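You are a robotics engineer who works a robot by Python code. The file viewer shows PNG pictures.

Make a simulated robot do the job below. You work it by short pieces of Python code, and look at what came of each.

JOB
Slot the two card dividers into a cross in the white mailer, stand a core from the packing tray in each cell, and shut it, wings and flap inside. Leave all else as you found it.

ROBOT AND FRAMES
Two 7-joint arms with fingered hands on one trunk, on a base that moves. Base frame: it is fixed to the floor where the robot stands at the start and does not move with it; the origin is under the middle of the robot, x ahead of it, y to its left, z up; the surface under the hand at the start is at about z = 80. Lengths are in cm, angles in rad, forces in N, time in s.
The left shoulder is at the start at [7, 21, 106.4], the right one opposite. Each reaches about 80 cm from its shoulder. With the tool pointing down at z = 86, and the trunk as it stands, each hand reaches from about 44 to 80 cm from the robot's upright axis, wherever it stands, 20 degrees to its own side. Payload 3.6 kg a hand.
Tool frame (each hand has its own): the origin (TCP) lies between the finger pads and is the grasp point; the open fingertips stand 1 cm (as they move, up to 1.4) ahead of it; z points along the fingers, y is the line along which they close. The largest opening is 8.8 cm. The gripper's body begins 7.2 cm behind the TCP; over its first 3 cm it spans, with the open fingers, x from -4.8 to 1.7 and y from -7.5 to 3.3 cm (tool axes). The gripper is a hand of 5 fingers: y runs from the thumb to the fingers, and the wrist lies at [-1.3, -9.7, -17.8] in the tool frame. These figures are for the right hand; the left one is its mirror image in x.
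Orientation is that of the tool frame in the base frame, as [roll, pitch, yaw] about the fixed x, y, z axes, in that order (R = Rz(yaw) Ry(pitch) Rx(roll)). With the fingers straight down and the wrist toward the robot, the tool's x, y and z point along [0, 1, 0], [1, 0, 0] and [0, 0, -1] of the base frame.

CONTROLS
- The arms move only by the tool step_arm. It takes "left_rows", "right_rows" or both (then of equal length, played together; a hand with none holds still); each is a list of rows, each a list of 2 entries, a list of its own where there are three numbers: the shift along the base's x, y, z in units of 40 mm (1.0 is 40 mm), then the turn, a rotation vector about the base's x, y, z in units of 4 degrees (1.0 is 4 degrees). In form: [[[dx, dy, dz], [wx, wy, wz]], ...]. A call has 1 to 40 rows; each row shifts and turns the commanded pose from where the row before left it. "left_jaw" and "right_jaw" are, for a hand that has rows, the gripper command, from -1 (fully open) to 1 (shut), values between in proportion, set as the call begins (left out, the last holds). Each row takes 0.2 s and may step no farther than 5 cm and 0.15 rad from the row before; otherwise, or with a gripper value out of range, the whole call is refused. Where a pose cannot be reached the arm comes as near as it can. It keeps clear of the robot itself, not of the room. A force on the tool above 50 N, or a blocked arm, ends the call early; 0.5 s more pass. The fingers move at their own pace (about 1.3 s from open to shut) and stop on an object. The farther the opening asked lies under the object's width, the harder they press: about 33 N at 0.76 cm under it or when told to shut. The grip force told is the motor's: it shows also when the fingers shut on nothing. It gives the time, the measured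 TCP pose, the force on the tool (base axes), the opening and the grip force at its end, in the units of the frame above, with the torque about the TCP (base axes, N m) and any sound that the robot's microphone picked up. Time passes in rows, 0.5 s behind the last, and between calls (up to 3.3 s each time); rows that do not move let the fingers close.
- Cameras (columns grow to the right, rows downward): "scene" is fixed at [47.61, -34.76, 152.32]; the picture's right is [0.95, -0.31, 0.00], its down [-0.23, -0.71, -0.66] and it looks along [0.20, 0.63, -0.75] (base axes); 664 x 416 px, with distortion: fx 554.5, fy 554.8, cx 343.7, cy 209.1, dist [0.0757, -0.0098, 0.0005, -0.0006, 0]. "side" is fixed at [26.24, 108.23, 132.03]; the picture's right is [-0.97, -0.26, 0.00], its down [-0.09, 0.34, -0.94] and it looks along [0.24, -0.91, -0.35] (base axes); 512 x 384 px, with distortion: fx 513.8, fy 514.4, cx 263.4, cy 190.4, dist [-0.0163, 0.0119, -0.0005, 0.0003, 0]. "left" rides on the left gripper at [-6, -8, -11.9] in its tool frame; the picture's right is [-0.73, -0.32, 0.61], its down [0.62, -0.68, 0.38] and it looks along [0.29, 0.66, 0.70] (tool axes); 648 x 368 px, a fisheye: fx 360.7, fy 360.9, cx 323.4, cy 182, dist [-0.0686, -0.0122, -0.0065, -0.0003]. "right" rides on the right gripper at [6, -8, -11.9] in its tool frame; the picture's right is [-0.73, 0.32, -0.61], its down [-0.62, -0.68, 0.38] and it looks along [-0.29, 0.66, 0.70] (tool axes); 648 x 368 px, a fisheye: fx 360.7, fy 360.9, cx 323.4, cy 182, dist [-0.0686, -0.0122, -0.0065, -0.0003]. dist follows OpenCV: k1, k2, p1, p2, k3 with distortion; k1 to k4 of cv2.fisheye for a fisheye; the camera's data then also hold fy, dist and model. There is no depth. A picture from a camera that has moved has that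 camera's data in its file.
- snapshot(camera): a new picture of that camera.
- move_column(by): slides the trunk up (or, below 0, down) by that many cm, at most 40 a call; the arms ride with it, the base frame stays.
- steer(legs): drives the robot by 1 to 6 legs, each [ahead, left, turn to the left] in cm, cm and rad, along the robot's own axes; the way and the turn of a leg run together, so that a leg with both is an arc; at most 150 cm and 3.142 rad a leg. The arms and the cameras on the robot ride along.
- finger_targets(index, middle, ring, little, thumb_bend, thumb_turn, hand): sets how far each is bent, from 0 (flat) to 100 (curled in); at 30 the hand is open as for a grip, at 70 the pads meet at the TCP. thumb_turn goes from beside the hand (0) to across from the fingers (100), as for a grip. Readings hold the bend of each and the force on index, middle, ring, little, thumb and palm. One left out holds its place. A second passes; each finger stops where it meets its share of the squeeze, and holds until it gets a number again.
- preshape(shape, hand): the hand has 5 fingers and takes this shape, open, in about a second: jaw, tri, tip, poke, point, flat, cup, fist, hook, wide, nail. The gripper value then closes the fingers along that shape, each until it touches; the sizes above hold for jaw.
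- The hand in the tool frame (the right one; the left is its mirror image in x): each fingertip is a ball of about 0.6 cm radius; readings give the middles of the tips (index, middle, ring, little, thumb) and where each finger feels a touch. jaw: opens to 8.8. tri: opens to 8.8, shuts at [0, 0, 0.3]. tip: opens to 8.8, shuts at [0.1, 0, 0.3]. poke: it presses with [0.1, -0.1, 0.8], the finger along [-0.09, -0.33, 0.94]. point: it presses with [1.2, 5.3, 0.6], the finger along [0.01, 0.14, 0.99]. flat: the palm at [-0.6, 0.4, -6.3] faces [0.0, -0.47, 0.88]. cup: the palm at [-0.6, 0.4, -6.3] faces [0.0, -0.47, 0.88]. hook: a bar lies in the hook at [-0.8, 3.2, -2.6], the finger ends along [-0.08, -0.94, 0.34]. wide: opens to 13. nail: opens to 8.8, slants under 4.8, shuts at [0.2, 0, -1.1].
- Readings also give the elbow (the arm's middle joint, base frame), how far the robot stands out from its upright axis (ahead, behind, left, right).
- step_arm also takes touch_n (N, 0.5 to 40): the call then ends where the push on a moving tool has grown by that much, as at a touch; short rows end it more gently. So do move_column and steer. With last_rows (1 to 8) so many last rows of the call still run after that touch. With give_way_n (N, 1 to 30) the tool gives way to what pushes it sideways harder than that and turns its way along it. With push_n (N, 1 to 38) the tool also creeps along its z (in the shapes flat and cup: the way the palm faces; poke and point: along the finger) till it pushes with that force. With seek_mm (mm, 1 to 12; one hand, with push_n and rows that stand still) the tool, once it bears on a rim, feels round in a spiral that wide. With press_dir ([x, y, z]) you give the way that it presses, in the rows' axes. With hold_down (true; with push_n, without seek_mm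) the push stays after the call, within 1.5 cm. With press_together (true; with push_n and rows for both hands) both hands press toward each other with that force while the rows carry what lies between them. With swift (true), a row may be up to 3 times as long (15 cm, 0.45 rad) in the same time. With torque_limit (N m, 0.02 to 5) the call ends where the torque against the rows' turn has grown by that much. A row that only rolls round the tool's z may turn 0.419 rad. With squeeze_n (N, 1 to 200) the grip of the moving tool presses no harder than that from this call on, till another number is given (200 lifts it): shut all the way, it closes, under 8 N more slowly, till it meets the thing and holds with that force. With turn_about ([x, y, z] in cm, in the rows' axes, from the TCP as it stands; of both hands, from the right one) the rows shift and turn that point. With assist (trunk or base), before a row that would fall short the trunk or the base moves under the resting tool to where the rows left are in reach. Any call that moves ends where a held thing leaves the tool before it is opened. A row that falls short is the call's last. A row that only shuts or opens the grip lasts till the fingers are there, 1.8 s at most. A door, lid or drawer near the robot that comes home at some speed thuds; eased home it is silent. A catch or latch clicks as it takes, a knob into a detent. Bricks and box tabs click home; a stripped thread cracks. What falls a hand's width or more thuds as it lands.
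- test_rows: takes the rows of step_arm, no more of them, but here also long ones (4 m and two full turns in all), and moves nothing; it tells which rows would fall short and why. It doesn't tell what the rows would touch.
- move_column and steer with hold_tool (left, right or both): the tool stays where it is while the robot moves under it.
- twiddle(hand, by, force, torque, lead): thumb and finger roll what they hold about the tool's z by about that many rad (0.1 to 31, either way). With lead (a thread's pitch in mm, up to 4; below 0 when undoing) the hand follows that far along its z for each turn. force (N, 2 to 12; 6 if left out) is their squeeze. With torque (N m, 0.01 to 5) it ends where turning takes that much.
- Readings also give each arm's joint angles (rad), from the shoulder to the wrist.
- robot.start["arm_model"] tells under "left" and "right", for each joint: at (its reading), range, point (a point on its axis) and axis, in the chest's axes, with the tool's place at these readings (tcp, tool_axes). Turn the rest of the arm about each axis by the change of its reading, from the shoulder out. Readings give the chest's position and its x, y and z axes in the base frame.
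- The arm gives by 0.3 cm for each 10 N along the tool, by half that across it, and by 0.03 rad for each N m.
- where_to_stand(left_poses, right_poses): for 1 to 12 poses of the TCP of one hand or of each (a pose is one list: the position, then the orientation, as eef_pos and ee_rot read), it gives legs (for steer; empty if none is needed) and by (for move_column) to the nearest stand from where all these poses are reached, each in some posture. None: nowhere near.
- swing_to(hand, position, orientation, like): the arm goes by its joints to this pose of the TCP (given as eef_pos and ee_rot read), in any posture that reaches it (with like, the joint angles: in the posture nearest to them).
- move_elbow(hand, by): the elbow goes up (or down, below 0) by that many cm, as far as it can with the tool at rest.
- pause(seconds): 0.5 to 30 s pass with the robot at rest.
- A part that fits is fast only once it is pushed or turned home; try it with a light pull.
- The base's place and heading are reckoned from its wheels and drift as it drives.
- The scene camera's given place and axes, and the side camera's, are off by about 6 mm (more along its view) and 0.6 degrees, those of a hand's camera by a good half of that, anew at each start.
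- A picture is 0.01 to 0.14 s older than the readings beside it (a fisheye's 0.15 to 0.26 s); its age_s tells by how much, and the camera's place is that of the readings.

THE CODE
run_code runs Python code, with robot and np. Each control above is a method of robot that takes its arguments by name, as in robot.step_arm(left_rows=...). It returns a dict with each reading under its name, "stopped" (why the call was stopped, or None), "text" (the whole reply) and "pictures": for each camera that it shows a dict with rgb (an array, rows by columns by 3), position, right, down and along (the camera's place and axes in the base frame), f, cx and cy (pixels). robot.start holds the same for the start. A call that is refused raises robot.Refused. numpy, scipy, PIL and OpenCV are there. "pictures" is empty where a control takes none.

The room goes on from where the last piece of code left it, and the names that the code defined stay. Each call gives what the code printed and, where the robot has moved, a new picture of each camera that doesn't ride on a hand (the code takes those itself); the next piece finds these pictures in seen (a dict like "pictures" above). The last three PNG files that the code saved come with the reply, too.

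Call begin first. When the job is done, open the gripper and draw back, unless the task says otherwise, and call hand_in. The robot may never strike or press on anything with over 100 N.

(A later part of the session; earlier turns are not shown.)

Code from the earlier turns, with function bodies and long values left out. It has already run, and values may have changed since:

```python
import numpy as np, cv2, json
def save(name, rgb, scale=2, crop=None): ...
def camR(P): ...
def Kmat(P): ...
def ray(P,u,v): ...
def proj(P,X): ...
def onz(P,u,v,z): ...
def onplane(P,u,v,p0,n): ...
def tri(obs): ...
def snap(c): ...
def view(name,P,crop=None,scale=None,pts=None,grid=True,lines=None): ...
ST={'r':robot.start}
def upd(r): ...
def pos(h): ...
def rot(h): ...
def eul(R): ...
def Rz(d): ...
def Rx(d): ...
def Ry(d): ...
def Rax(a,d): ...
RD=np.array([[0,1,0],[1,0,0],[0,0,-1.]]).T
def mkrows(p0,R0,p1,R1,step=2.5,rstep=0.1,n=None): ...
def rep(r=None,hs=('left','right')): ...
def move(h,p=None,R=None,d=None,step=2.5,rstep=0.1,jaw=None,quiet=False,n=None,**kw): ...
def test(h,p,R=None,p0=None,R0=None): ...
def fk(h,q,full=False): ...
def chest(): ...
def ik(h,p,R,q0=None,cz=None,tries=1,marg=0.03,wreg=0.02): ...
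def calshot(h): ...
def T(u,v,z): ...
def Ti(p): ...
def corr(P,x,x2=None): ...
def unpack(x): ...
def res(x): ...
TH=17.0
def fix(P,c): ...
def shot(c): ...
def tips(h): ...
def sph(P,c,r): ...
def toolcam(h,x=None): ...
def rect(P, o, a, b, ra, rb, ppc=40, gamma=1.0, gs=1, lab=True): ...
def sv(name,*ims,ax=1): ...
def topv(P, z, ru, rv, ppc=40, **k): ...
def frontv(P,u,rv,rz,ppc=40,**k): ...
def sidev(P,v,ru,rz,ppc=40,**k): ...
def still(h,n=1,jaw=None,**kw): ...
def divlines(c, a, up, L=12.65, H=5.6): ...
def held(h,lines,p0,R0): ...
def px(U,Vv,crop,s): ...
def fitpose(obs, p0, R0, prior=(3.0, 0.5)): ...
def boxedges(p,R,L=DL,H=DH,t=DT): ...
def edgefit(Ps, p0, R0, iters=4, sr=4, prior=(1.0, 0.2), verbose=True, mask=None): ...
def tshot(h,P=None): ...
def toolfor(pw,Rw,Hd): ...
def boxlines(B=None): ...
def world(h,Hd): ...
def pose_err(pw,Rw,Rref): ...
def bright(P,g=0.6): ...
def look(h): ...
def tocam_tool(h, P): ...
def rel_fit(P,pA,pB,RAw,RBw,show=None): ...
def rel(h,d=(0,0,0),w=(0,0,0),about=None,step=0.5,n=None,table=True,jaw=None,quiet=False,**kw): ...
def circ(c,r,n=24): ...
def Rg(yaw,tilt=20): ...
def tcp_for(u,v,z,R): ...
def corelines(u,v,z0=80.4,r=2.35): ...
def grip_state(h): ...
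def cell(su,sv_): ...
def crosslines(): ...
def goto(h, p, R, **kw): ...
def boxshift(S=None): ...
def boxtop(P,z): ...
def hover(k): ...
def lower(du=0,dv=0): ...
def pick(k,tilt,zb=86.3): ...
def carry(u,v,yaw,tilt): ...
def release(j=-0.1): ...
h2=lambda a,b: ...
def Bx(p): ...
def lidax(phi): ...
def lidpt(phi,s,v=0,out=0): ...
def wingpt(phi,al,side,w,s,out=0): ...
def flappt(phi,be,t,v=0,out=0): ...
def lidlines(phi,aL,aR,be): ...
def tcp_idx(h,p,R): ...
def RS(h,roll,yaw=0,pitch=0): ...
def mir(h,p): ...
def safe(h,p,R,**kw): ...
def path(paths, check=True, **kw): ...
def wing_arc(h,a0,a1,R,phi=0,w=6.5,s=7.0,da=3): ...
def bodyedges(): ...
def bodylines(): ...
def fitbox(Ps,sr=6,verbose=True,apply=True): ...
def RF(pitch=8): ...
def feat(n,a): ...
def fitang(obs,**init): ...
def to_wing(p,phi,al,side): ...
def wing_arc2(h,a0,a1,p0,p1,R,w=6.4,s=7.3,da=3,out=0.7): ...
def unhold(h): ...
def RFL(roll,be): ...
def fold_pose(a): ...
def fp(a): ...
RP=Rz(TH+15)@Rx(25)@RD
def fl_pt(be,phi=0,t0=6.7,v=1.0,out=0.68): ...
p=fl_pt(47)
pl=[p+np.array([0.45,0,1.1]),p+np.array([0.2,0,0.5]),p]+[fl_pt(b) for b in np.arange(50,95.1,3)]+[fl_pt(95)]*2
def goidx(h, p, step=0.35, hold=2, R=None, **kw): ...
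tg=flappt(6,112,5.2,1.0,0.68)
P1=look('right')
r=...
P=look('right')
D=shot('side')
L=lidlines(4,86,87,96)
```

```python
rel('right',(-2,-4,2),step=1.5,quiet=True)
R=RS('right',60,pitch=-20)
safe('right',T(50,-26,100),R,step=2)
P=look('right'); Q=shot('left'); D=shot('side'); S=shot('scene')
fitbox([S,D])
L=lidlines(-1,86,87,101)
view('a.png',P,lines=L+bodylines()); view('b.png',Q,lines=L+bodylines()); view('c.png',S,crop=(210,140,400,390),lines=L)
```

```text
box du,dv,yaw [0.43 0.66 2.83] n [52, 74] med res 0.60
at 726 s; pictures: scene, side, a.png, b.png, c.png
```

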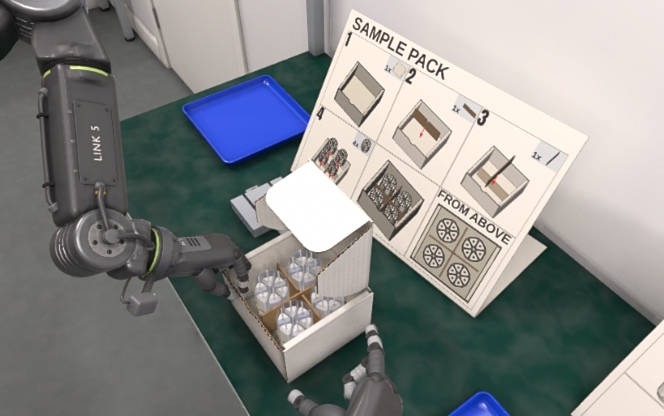

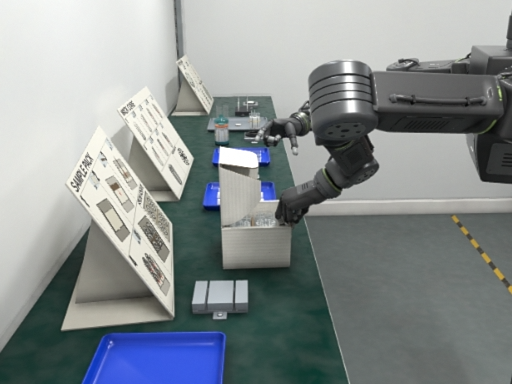

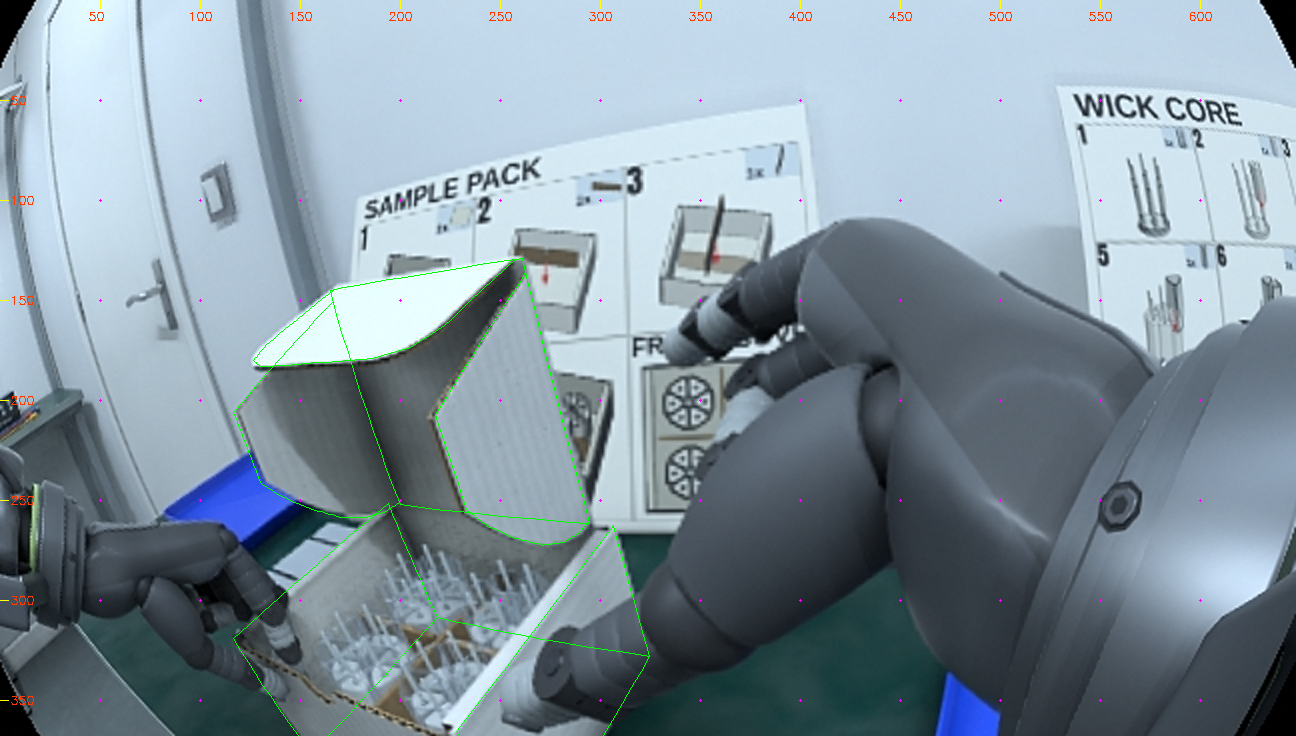

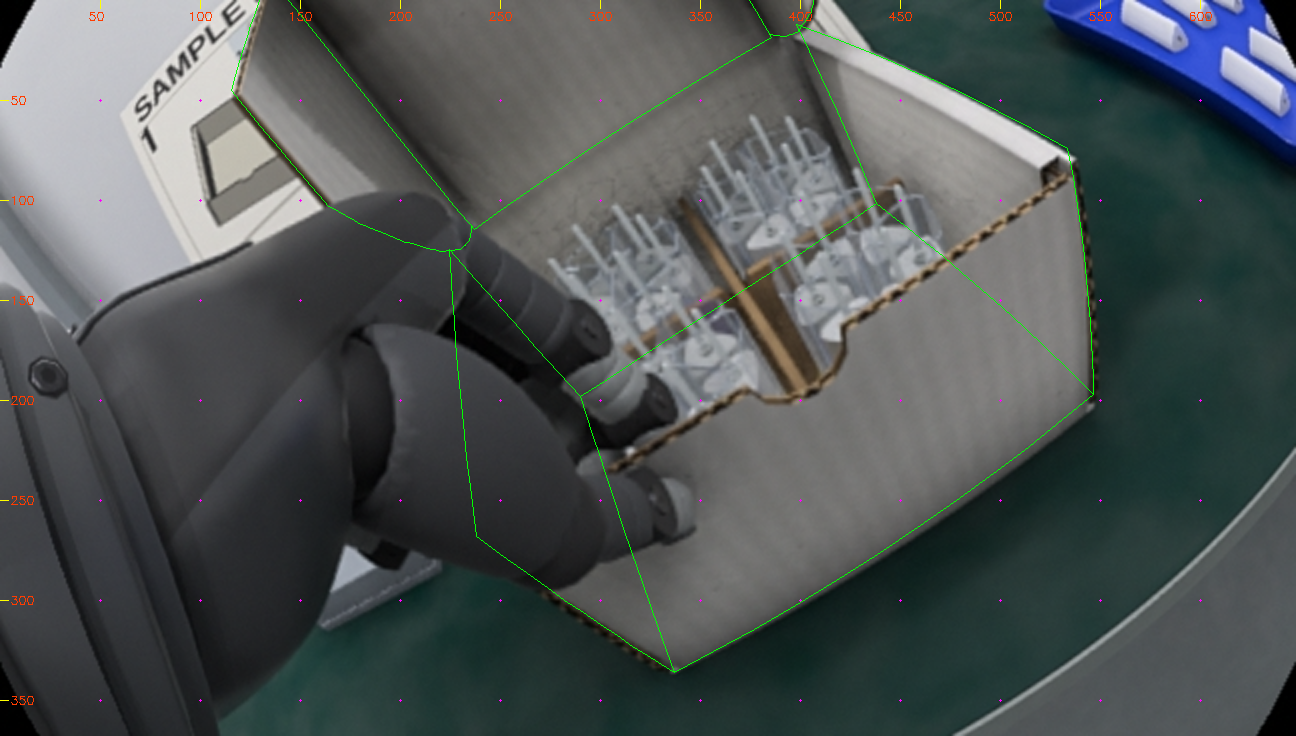

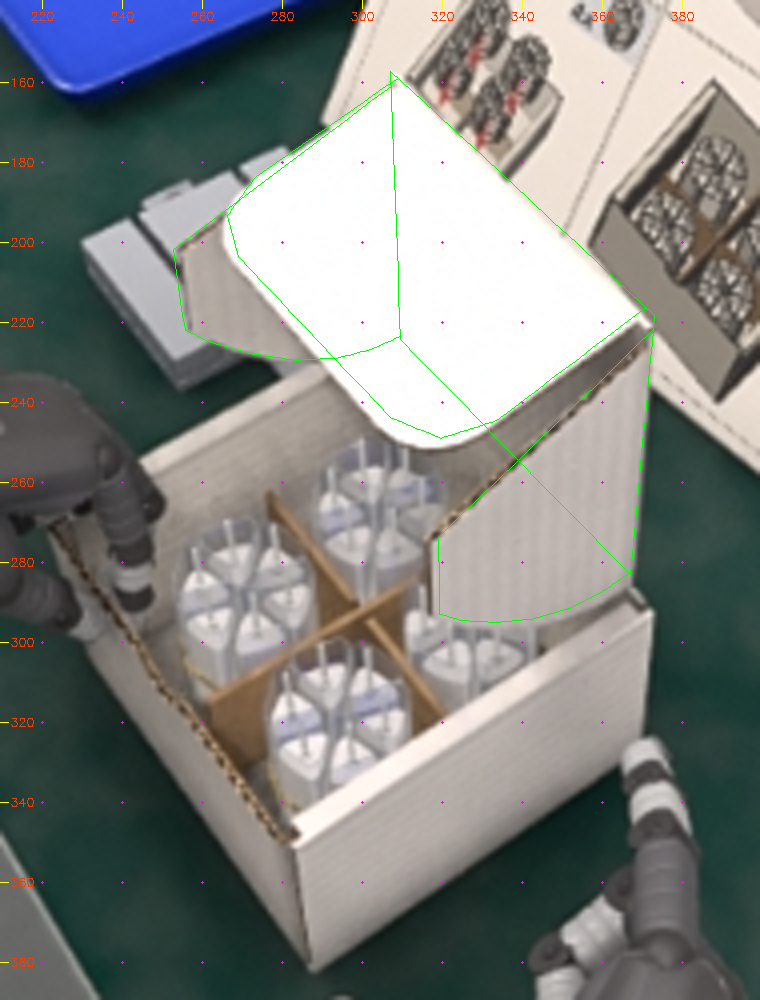

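```python
def ld_pt(phi,s0=12.5,v=0,out=0.75): return lidpt(phi,s0-0.6*np.radians(max(phi,0)),v,out)
for yaw,tilt in ((60,0),(75,0),(90,0),(75,15),(90,20)):
    R=Rz(TH+yaw)@Ry(-tilt)@RD; q=None; print('yaw',yaw,'tilt',tilt)
    for ph in (0,30,55,90):
        p=tcp_idx('right',ld_pt(ph),R); e,q,el,c=ik('right',p,R,q)
        print('  ',ph,'e %.2f'%e,q.round(2),'el',el.round(0),'thumb',Ti(p+R@np.array([0,-5,.15])),'cam',Ti(p+R@np.array([6,-8,-11.9])))
for yaw,roll,pitch in ((0,12,-45),(-20,20,-40),(0,30,-45),(-30,0,-45),(0,45,-50)):
    R=Rz(TH+yaw)@Ry(pitch)@Rx(-roll)@RD; q=None; print('L',yaw,roll,pitch)
    for z in (85,91):
        p=T(47.7,-9,z); e,q,el,c=ik('left',p,R,q)
        print('  ',z,'e %.2f'%e,q.round(2),'el',el.round(0),'wrist',Ti(p+R@np.array([1.3,-9.7,-17.8])),'cam',Ti(p+R@np.array([-6,-8,-11.9])))
```

```text
yaw 60 tilt 0
   0 e 0.00 [ 1.72  0.09 -1.81  0.85 -0.89  0.99  2.39] el [ 38. -21. 121.] thumb [ 58.56 -16.87 101.79] cam [ 51.87 -16.47 113.84]
   30 e 0.00 [ 1.82  0.3  -1.94  1.33 -0.93  0.78  2.58] el [ 36. -28. 123.] thumb [ 52.38 -17.18 100.22] cam [ 45.68 -16.78 112.27]
   55 e 0.00 [ 1.86  0.37 -2.06  1.55 -0.97  0.61  2.66] el [ 36. -30. 124.] thumb [ 48.49 -17.37  96.74] cam [ 41.79 -16.97 108.79]
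   90 e 0.00 [ 1.48  0.49 -1.73  1.62 -1.49  0.74  2.87] el [ 35. -33. 114.] thumb [ 46.27 -17.48  90.04] cam [ 39.57 -17.08 102.09]
yaw 75 tilt 0
   0 e 0.29 [ 1.63 -0.18 -1.69  0.22 -0.82  1.37  1.89] el [ 37. -13. 118.] thumb [ 60.95 -17.86 101.79] cam [ 54.38 -19.21 113.84]
   30 e 0.00 [ 1.73  0.22 -1.84  1.08 -0.79  1.02  2.17] el [ 37. -25. 121.] thumb [ 54.76 -18.17 100.22] cam [ 48.19 -19.51 112.27]
   55 e 0.00 [ 1.69  0.35 -1.84  1.35 -0.93  0.9   2.28] el [ 37. -29. 120.] thumb [ 50.87 -18.36  96.74] cam [ 44.3  -19.71 108.79]
   90 e 0.00 [ 1.52  0.41 -1.79  1.43 -1.12  0.82  2.33] el [ 36. -31. 115.] thumb [ 48.66 -18.47  90.04] cam [ 42.08 -19.82 102.09]
yaw 90 tilt 0
   0 e 2.98 [ 1.7  -0.21 -2.35  0.24 -0.12  1.38  1.59] el [ 37. -13. 119.] thumb [ 63.51 -18.2  101.79] cam [ 57.51 -21.2  113.84]
   30 e 0.01 [ 1.71  0.05 -1.9   0.71 -0.6   1.29  1.77] el [ 38. -20. 120.] thumb [ 57.33 -18.51 100.22] cam [ 51.33 -21.51 112.27]
   55 e 0.00 [ 1.68  0.23 -1.88  1.09 -0.72  1.11  1.88] el [ 37. -25. 120.] thumb [ 53.44 -18.7   96.74] cam [ 47.44 -21.7  108.79]
   90 e 0.00 [ 1.54  0.29 -1.82  1.19 -0.88  1.01  1.91] el [ 37. -27. 115.] thumb [ 51.22 -18.81  90.04] cam [ 45.22 -21.81 102.09]
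yaw 75 tilt 15
   0 e 0.01 [ 1.57  0.   -1.68  0.47 -0.61  1.21  1.8 ] el [ 38. -18. 117.] thumb [ 61.03 -17.55  99.23] cam [ 53.68 -21.81 110.09]
   30 e 0.00 [ 1.58  0.34 -1.7   1.14 -0.71  0.92  2.01] el [ 37. -29. 117.] thumb [ 54.85 -17.85  97.65] cam [ 47.5  -22.11 108.52]
   55 e 0.00 [ 1.51  0.47 -1.68  1.37 -0.83  0.81  2.07] el [ 36. -32. 115.] thumb [ 50.96 -18.05  94.18] cam [ 43.61 -22.3  105.04]
   90 e 0.00 [ 1.33  0.51 -1.63  1.42 -0.96  0.75  2.05] el [ 34. -33. 110.] thumb [ 48.74 -18.16  87.48] cam [ 41.39 -22.41  98.34]
yaw 90 tilt 20
   0 e 3.18 [ 1.58 -0.11 -2.09  0.24 -0.07  1.38  1.47] el [ 37. -15. 116.] thumb [ 63.51 -17.62  98.4 ] cam [ 57.51 -24.56 108.7 ]
   30 e 0.01 [ 1.55  0.12 -1.77  0.64 -0.41  1.31  1.57] el [ 38. -22. 116.] thumb [ 57.33 -17.93  96.83] cam [ 51.33 -24.87 107.13]
   55 e 0.00 [ 1.5   0.31 -1.74  1.01 -0.5   1.12  1.62] el [ 37. -28. 114.] thumb [ 53.44 -18.12  93.36] cam [ 47.44 -25.06 103.65]
   90 e 0.00 [ 1.35  0.35 -1.7   1.07 -0.6   1.05  1.57] el [ 36. -29. 110.] thumb [ 51.22 -18.23  86.65] cam [ 45.22 -25.17  96.95]
L 0 12 -45
   85 e 7.82 [ 1.72  0.23 -2.54  2.02  0.1  -1.38  2.67] el [ 37.  26. 119.] wrist [28.72 -4.03 90.26] cam [ 32.93 -12.39  88.46]
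   91 e 7.02 [ 2.08 -0.07 -2.54  2.14  0.64 -1.38  2.83] el [ 35.  17. 130.] wrist [28.72 -4.03 96.26] cam [ 32.93 -12.39  94.46]
L -20 20 -40
   85 e 0.00 [ 0.56  0.77 -1.36  2.06 -0.72 -0.92  1.86] el [20. 40. 97.] wrist [33.38  3.99 91.24] cam [33.41 -5.47 90.  ]
   91 e 0.00 [ 0.19  0.61 -0.79  2.22 -0.41 -0.81  1.23] el [14. 37. 92.] wrist [33.38  3.99 97.24] cam [33.41 -5.47 96.  ]
L 0 30 -45
   85 e 0.01 [ 0.21  0.56 -1.04  1.99 -1.02 -0.97  1.86] el [14. 35. 91.] wrist [30.4   1.03 88.58] cam [32.63 -8.25 88.75]
   91 e 0.00 [-0.06  0.31 -0.63  2.17 -0.82 -0.75  1.31] el [ 8. 29. 87.] wrist [30.4   1.03 94.58] cam [32.63 -8.25 94.75]
L -30 0 -45
   85 e 0.00 [ 0.4   0.66 -1.22  2.05 -0.82 -1.    1.5 ] el [18. 38. 94.] wrist [31.51  1.85 90.73] cam [32.51 -7.16 87.76]
   91 e 0.00 [ 0.02  0.39 -0.66  2.22 -0.56 -0.8   0.82] el [10. 31. 88.] wrist [31.51  1.85 96.73] cam [32.51 -7.16 93.76]
L 0 45 -50
   85 e 0.00 [ 0.22  0.65 -1.07  1.89 -1.37 -0.77  2.37] el [14. 38. 92.] wrist [32.53  4.51 85.07] cam [32.86 -4.83 87.01]
   91 e 0.00 [-0.13  0.35 -0.51  2.08 -0.99 -0.33  1.66] el [ 6. 30. 88.] wrist [32.53  4.51 91.07] cam [32.86 -4.83 93.01]
at 726 s; pictures: none, as the robot has not moved
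```

```python
unhold('left')
print(Ti(pos('left')))
rel('left',(-4,1,1),step=1.5,quiet=True)
RB=Rz(TH-20)@Ry(-40)@Rx(-20)@RD
still('left',1,1,squeeze_n=15)
print(test('left',T(42,-7,92),RB))
D=shot('side'); S=shot('scene'); fitbox([S,D]); rep()
```

```text
fz 7.78; fz 4.44; fz 2.37; fz 1.21; fz -0.07; [46.3  -5.11 95.3 ]
left hand would fall short: row 1, 2, 3, 4, 5 (row 1: joint 4, 6 at its end (1 is at the shoulder); short by 0.3 cm and 0.052 rad; another posture of the arm reaches the last pose; with assist the robot looks for a place from which the rows are in reach)
left fingertips at the last pose, as now bent (base frame): [[42.6, 5.4, 92.2], [42.7, 6.6, 91.9], [39.2, 9.7, 94.9], [39.2, 10.7, 95.1], [42.2, 6.0, 91.9]]
box du,dv,yaw [0.42 0.62 2.62] n [65, 75] med res 0.60
t 746.9 stopped: None
  left p [41.57, 8.23, 96.21] rot [2.966, 0.208, 1.843] F [-0.2, 0.2, 0.3] open 0.0 gf 15.1 ff [0.0, 0.0, 0.0, 0.0, 0.1, 0.0]
     q [2.128, 0.421, -2.306, 2.501, 0.75, -1.386, 2.618] elbow [32.71, 31.51, 130.22]
  right p [55.3, -10.17, 99.9] rot [2.512, -0.952, 2.399] F [0.0, 0.6, -0.3] open 7.53 gf 0.1 ff [0.0, 0.1, 0.0, 0.0, 0.0, 0.0]
     q [1.407, 0.995, -1.738, 1.693, 0.169, 0.356, 2.159] elbow [25.91, -45.12, 112.94]
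at 749 s; pictures: scene, side
```

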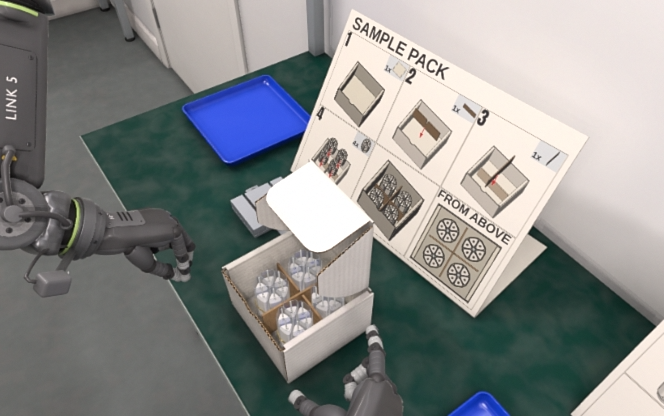

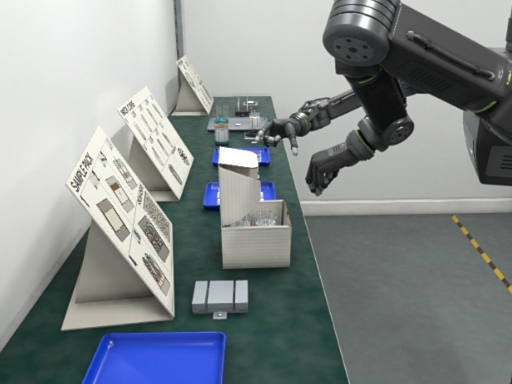

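```python
R1=Rz(TH-25)@Ry(-12)@Rx(-25)@RD
print(test('left',T(46,6,98),R1))
safe('left',T(46,6,98),R1,step=1.5)
rep()
r=upd(robot.move_elbow(hand='left',by=-18)); rep()
print(test('left',T(44,-4,92),RB))
```

```text
left hand would fall short: row 1, 2, 3, 4 (row 1: joint 4 at its end (1 is at the shoulder); short by 2.2 cm and 0.105 rad; another posture of the arm reaches the last pose; with assist the robot looks for a place from which the rows are in reach)
left fingertips at the last pose, as now bent (base frame): [[42.6, 18.9, 98.0], [42.6, 20.1, 97.6], [41.5, 23.8, 102.0], [41.6, 24.9, 102.1], [42.2, 19.6, 97.9]]
left hand would fall short: row 1, 2, 3, 4 (row 1: joint 4 at its end (1 is at the shoulder); short by 2.2 cm and 0.105 rad; another posture of the arm reaches the last pose; with assist the robot looks for a place from which the rows are in reach)
left fingertips at the last pose, as now bent (base frame): [[42.6, 18.9, 98.0], [42.6, 20.1, 97.6], [41.5, 23.8, 102.0], [41.6, 24.9, 102.1], [42.2, 19.6, 97.9]]
Traceback (most recent call last):
  File "code98", line 3, in <module>
    safe('left',T(46,6,98),R1,step=1.5)
    ~~~~^^^^^^^^^^^^^^^^^^^^^^^^^^^^^^^
  File "code68", line 6, in safe
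    if not t.startswith('every row'): print(t); raise RuntimeError('not in reach')
                                                ^^^^^^^^^^^^^^^^^^^^^^^^^^^^^^^^^^
RuntimeError: not in reach
at 752 s; pictures: scene, side
```

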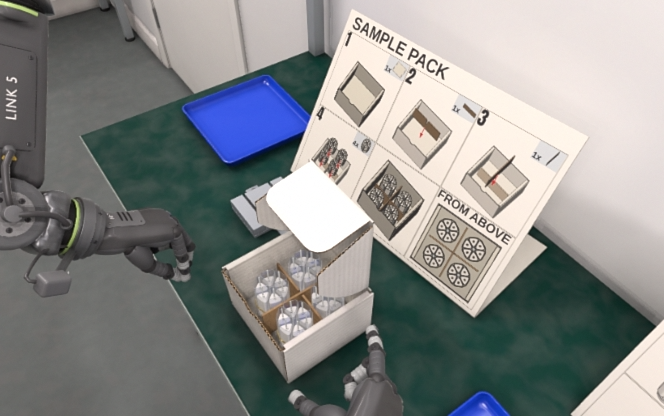

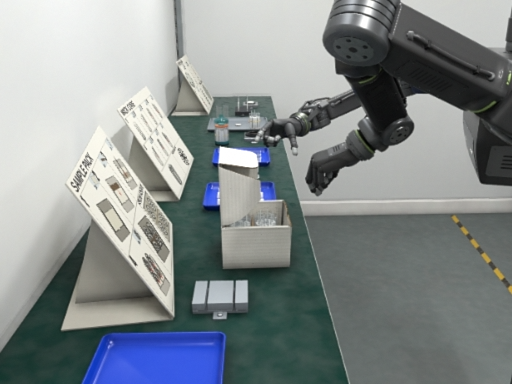

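```python
safe('left',T(46.5,-2,96),rot('left'),step=1.5)
safe('left',T(52,8,96),Rz(TH-8)@Ry(-10)@Rx(-16)@RD,step=1.5)
safe('left',T(53,8,96),Rz(TH-25)@Ry(-12)@Rx(-25)@RD,step=1.5)
rep()
r=upd(robot.move_elbow(hand='left',by=-15)); rep()
print(test('left',T(48,4,93),RB))
```

```text
t 761.1 stopped: None
  left p [48.27, 23.21, 96.01] rot [2.912, 0.431, 1.34] F [-0.1, -0.4, -0.2] open 0.0 gf 15.1 ff [0.0, 0.0, 0.0, 0.0, 0.1, 0.0]
     q [1.927, 1.403, -2.213, 2.176, 1.002, -0.391, 1.075] elbow [14.53, 50.89, 117.33]
  right p [55.4, -10.1, 99.95] rot [2.513, -0.949, 2.398] F [0.1, -0.8, -0.4] open 7.53 gf 0.0 ff [0.0, 0.1, 0.0, 0.0, 0.0, 0.0]
     q [1.403, 0.993, -1.737, 1.689, 0.171, 0.358, 2.157] elbow [26.07, -45.36, 112.97]
t 763.6 stopped: None
  left p [48.26, 23.22, 96.01] rot [2.912, 0.431, 1.34] F [0.6, 0.0, -0.4] open 0.0 gf 15.2 ff [0.0, 0.0, 0.1, 0.0, 0.0, 0.1]
     q [1.625, 1.443, -1.806, 2.192, 1.14, -0.497, 0.939] elbow [13.88, 51.23, 113.81]
  right p [55.41, -10.1, 99.95] rot [2.52, -0.951, 2.392] F [-0.5, 0.1, -0.2] open 7.53 gf 0.1 ff [0.1, 0.0, 0.0, 0.0, 0.1, 0.1]
     q [1.532, 0.998, -1.841, 1.717, 0.257, 0.354, 2.138] elbow [25.94, -44.98, 112.8]
every row is in reach
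left fingertips at the last pose, as now bent (base frame): [[45.2, 17.3, 93.1], [45.3, 18.5, 92.8], [41.8, 21.8, 96.2], [41.7, 22.9, 96.2], [44.8, 17.9, 92.8]]
at 764 s; pictures: scene, side
```

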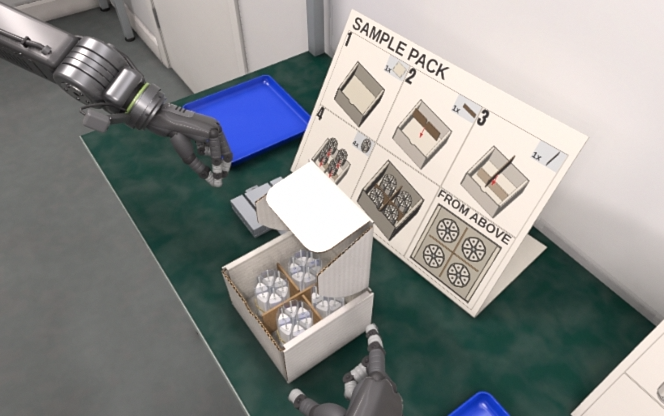

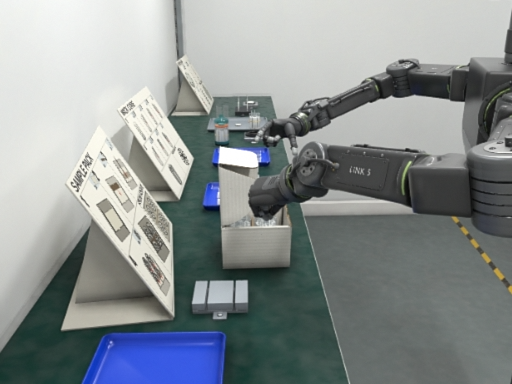

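```python
safe('left',T(47,4,93),RB,step=1.5)
r=upd(robot.move_elbow(hand='left',by=-10)); print(r['left_elbow'],r['left_joint angles'])
safe('left',T(44,-2,90),RB,step=1.5)
pb=Bx((46.0,-9.35,85.3))
safe('left',T(*pb),RB,step=1.2,touch_n=4)
rep(); print(Ti(tips('left')))
Q=look('left'); D=shot('side')
view('a.png',Q,lines=bodylines()); view('b.png',D,crop=(200,130,400,290))
```

```text
[7.45, 48.13, 100.33] [-0.152, 1.117, -0.417, 2.468, -0.37, -0.646, 1.539]
t 779.2 stopped: None
  left p [47.09, 4.82, 85.32] rot [2.411, 0.263, 1.29] F [-1.7, -0.3, -0.4] open 0.0 gf 14.9 ff [0.0, 1.1, 0.0, 0.0, 0.1, 0.0]
     q [0.054, 0.552, -0.768, 2.131, -0.592, -0.682, 1.295] elbow [10.68, 35.65, 89.01]
  right p [55.41, -10.21, 100.05] rot [2.513, -0.951, 2.397] F [-0.3, -0.1, -0.6] open 7.53 gf 0.0 ff [0.1, 0.0, 0.0, 0.0, 0.1, 0.0]
     q [1.471, 0.988, -1.813, 1.695, 0.267, 0.363, 2.091] elbow [25.94, -45.15, 113.57]
[[46.73 -9.66 85.38]
 [47.12 -8.55 85.11]
 [44.71 -4.53 88.49]
 [44.94 -3.39 88.49]
 [46.49 -9.05 85.22]]
at 782 s; pictures: scene, side, a.png, b.png
```

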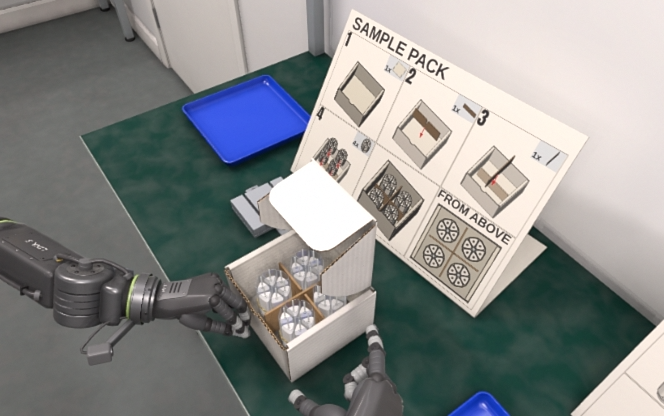

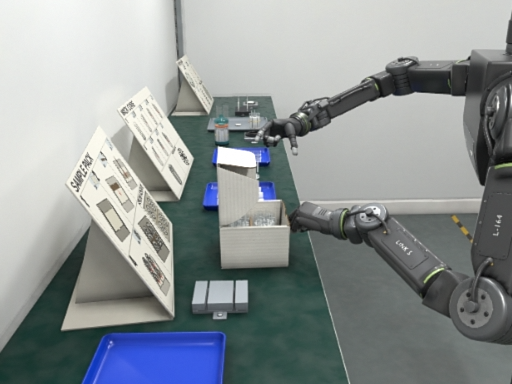

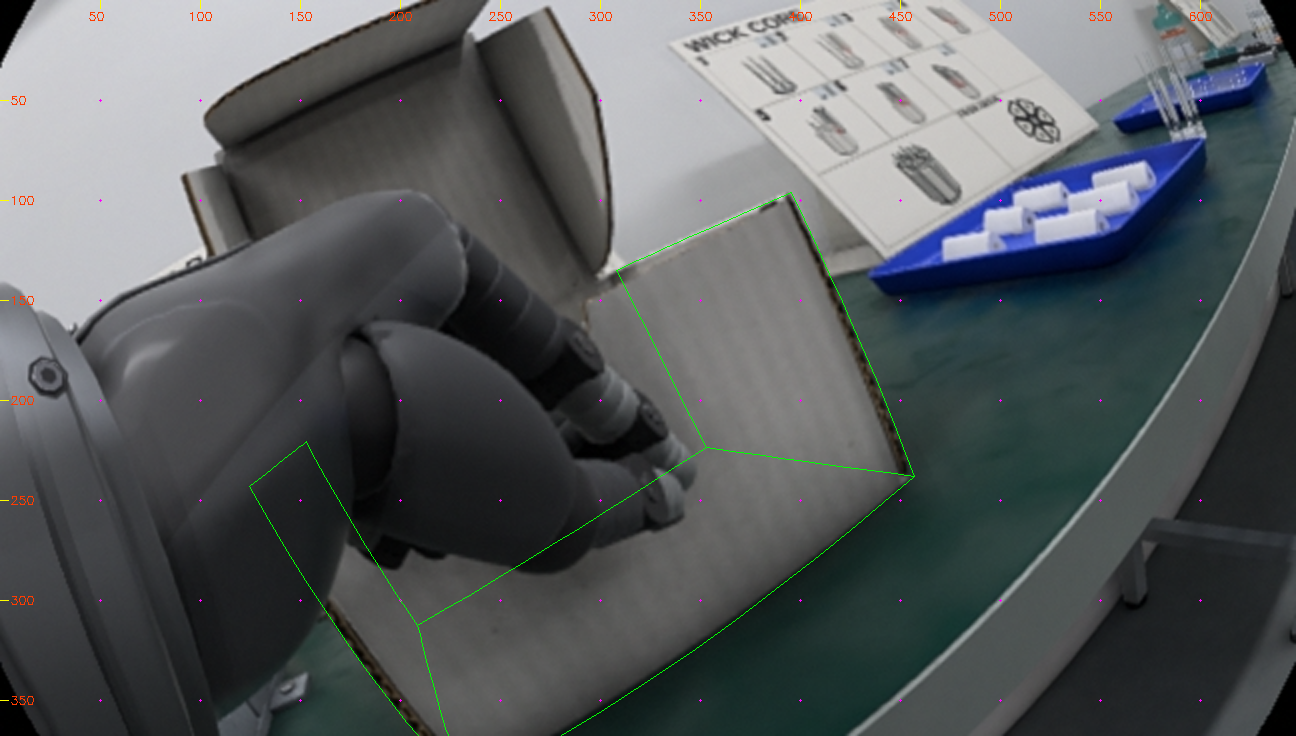

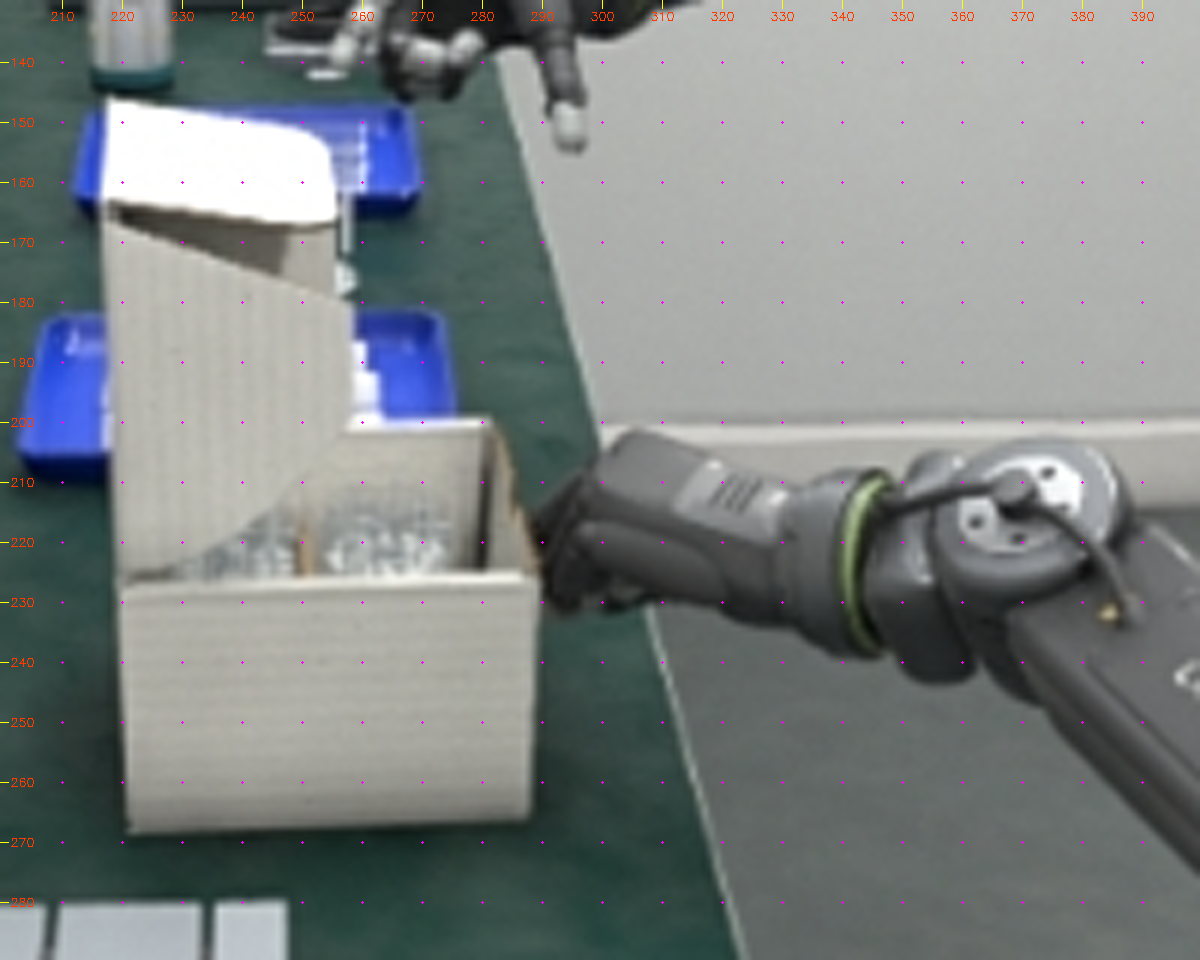

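```python
print(ST['r']['left_touch'], [None if t is None else Ti(pos('left')+rot('left')@np.array(t)) for t in ST['r']['left_touch']])
rel('left',(-0.25,0,0),n=2,quiet=True); r=still('left',3); print(r['left_finger forces'])
D=shot('side'); S=shot('scene'); fitbox([S,D])
RL=Rz(TH+58)@RD
p0=tcp_idx('right',ld_pt(-1,out=2.0)+np.array([0,0,4]),RL); print(Ti(p0))
safe('right',T(53,-23,106),RS('right',35,yaw=-25,pitch=-10),step=2)
print(test('right',p0,RL))
```

```text
[None, [1.36, 3.33, -2.13], None, None, None] [None, array([48.59, -7.78, 88.62]), None, None, None]
[0.0, 0.0, 0.0, 0.0, 0.0, 0.0]
box du,dv,yaw [0.86 0.57 3.32] n [52, 73] med res 0.73
[ 62.81 -12.4  105.9 ]
every row is in reach
right fingertips at the last pose, as now bent (base frame): [[64.8, 11.2, 105.7], [64.2, 6.0, 109.9], [65.4, 5.3, 110.6], [66.3, 5.0, 111.1], [62.3, 1.6, 105.8]]
at 792 s; pictures: scene, side
```

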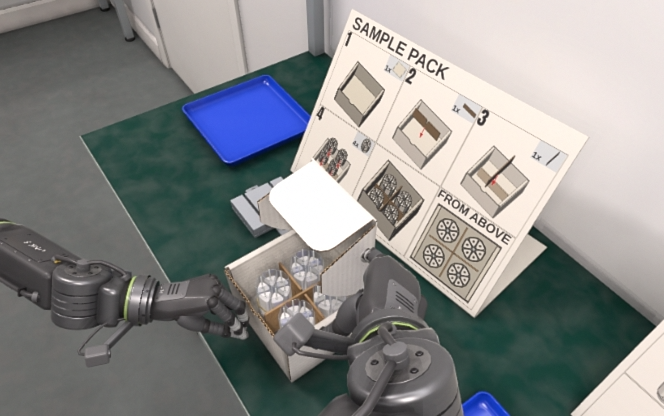

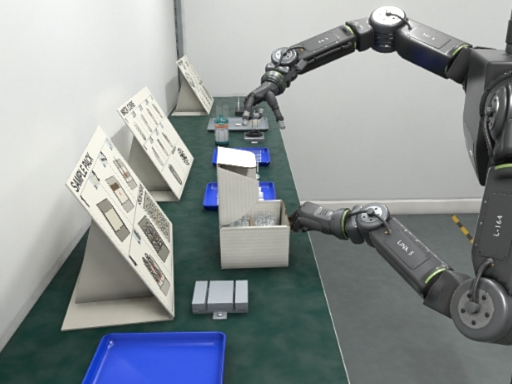

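```python
safe('right',p0+np.array([0,0,0.7]),RL,step=2)
safe('right',tcp_idx('right',ld_pt(-1,out=1.8),RL),RL,step=0.8,touch_n=3)
rep(); print(Ti(tips('right')))
P=look('right'); D=shot('side'); Q=shot('left')
L=lidlines(-1,86,87,102)
view('a.png',P,lines=L); view('b.png',D,crop=(180,100,330,280),lines=L)
```

```text
t 800.5 stopped: None
  left p [46.75, 4.83, 85.31] rot [2.414, 0.265, 1.291] F [0.1, 0.1, -0.6] open 0.0 gf 14.9 ff [0.1, 0.0, 0.1, 0.0, 0.0, 0.0]
     q [0.045, 0.55, -0.77, 2.14, -0.599, -0.688, 1.295] elbow [10.35, 35.21, 88.93]
  right p [63.26, 6.4, 101.93] rot [3.141, -0.005, 2.885] F [-0.6, 0.9, 0.1] open 7.53 gf 0.0 ff [0.0, 0.1, 0.0, 0.1, 0.0, 0.0]
     q [1.852, -0.002, -2.157, 0.763, -0.449, 0.935, 2.25] elbow [37.19, -18.33, 122.79]
[[ 64.94  -8.22 101.68]
 [ 62.78 -13.04 105.89]
 [ 63.85 -13.96 106.63]
 [ 64.54 -14.56 107.15]
 [ 59.68 -16.57 101.8 ]]
at 804 s; pictures: scene, side, a.png, b.png
```

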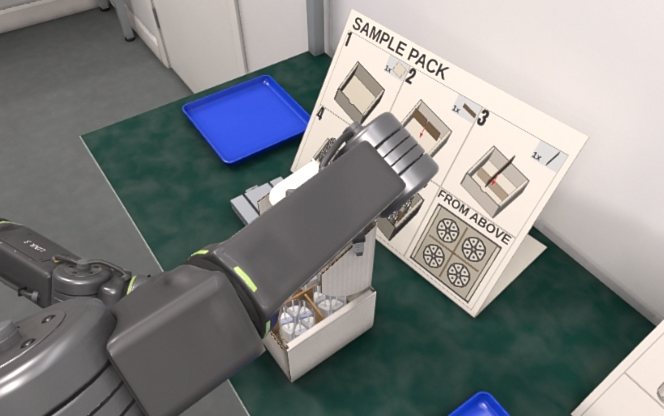

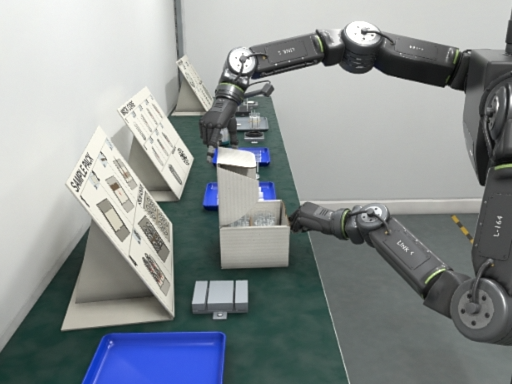

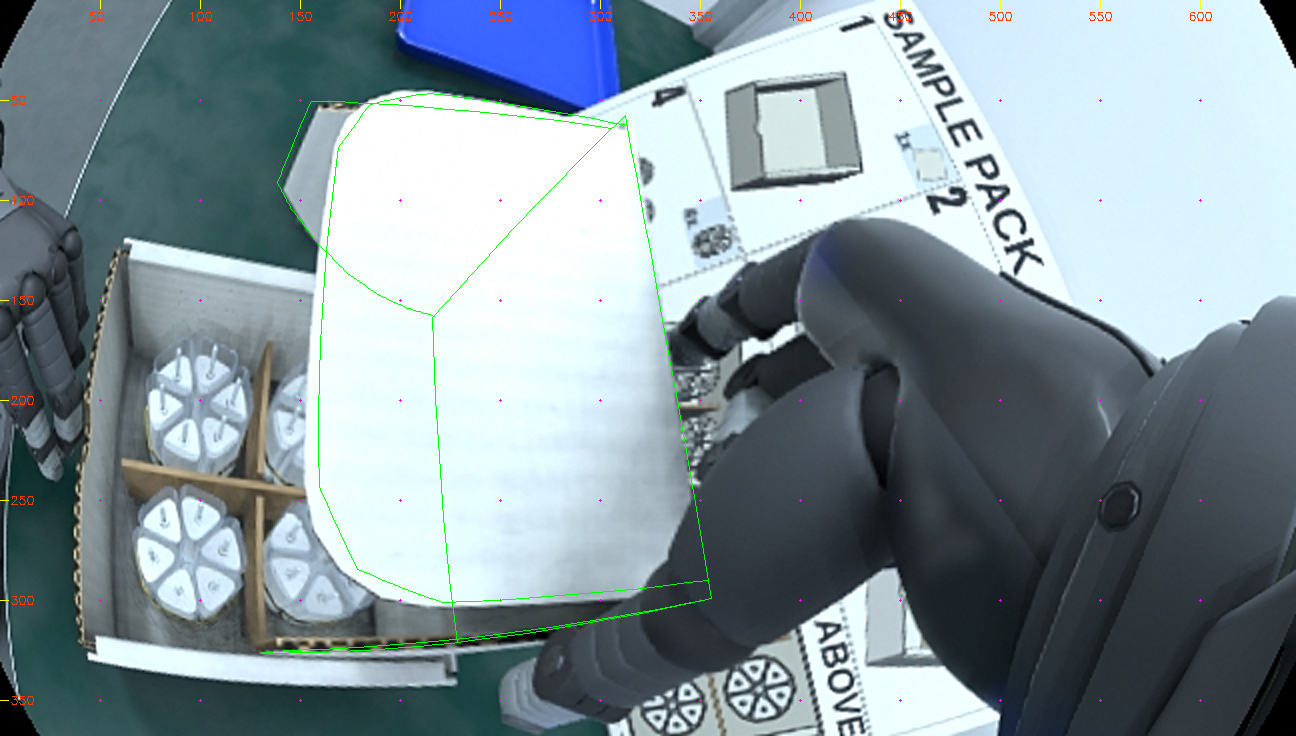

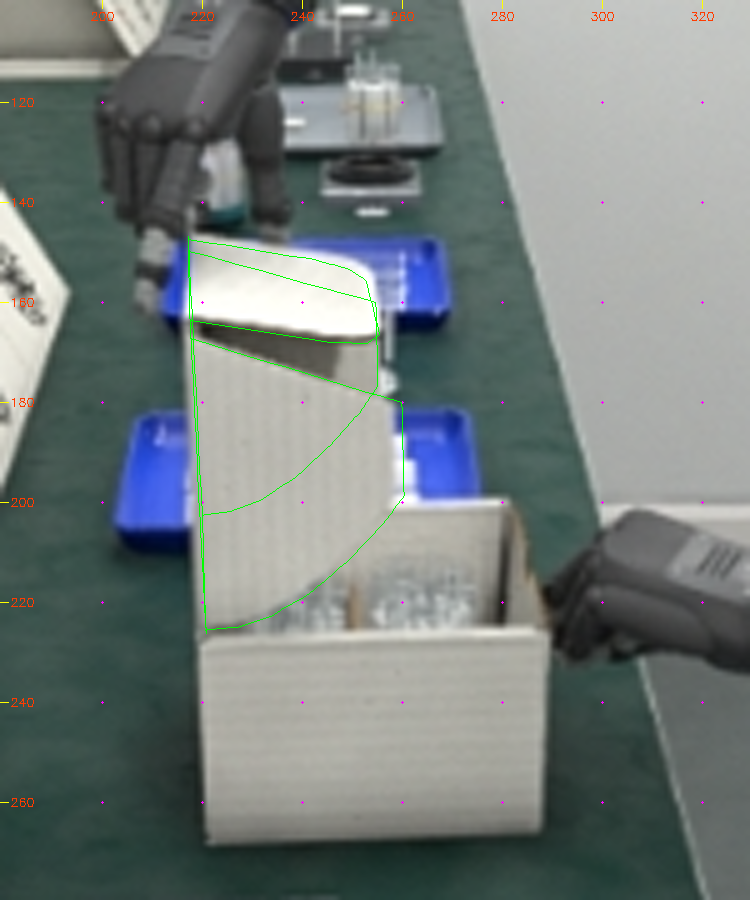

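```python
def lid_push(a0,a1,da=2.5,hold=3,**kw):
    n=max(1,int(round(abs(a1-a0)/da)))
    pl=[ld_pt(a) for a in np.linspace(a0,a1,n+1)][1:]; pl+= [pl[-1]]*hold
    r=path({'right':[(tcp_idx('right',x,RL),RL) for x in pl]},**kw)
    if 'right_mean force' in r: print('mean F',Ti(r['right_mean force']),'left ff',r['left_finger forces'],'touch',r['right_touch'])
    return r
safe('right',tcp_idx('right',ld_pt(-1),RL),RL,step=0.4)
r=lid_push(-1,12,touch_n=5); r=lid_push(12,25,touch_n=5)
P=look('right'); D=shot('side'); Q=shot('left')
L=lidlines(25,86,87,102)
view('a.png',P,lines=L); view('b.png',D,crop=(190,100,340,280),lines=L); view('c.png',Q,lines=L)
```

```text
right idx [ 60.95  -9.14 101.14] err 0.12 F [0.59 0.55 0.3 ] ff [0.9, 0.0, 0.0, 0.0, 0.1, 0.0]
mean F [0.86 0.58 0.34] left ff [0.0, 0.0, 0.0, 0.0, 0.0, 0.1] touch [[0.44, 3.94, 0.51], None, None, None, None]
right idx [ 58.23  -9.32 100.44] err 0.06 F [1.26 0.03 0.2 ] ff [1.6, 0.1, 0.0, 0.1, 0.0, 0.0]
mean F [ 1.21 -0.07  1.14] left ff [0.0, 0.1, 0.0, 0.1, 0.0, 0.0] touch [[0.38, 3.82, 0.63], None, None, None, None]
at 817 s; pictures: scene, side, a.png, b.png, c.png
```

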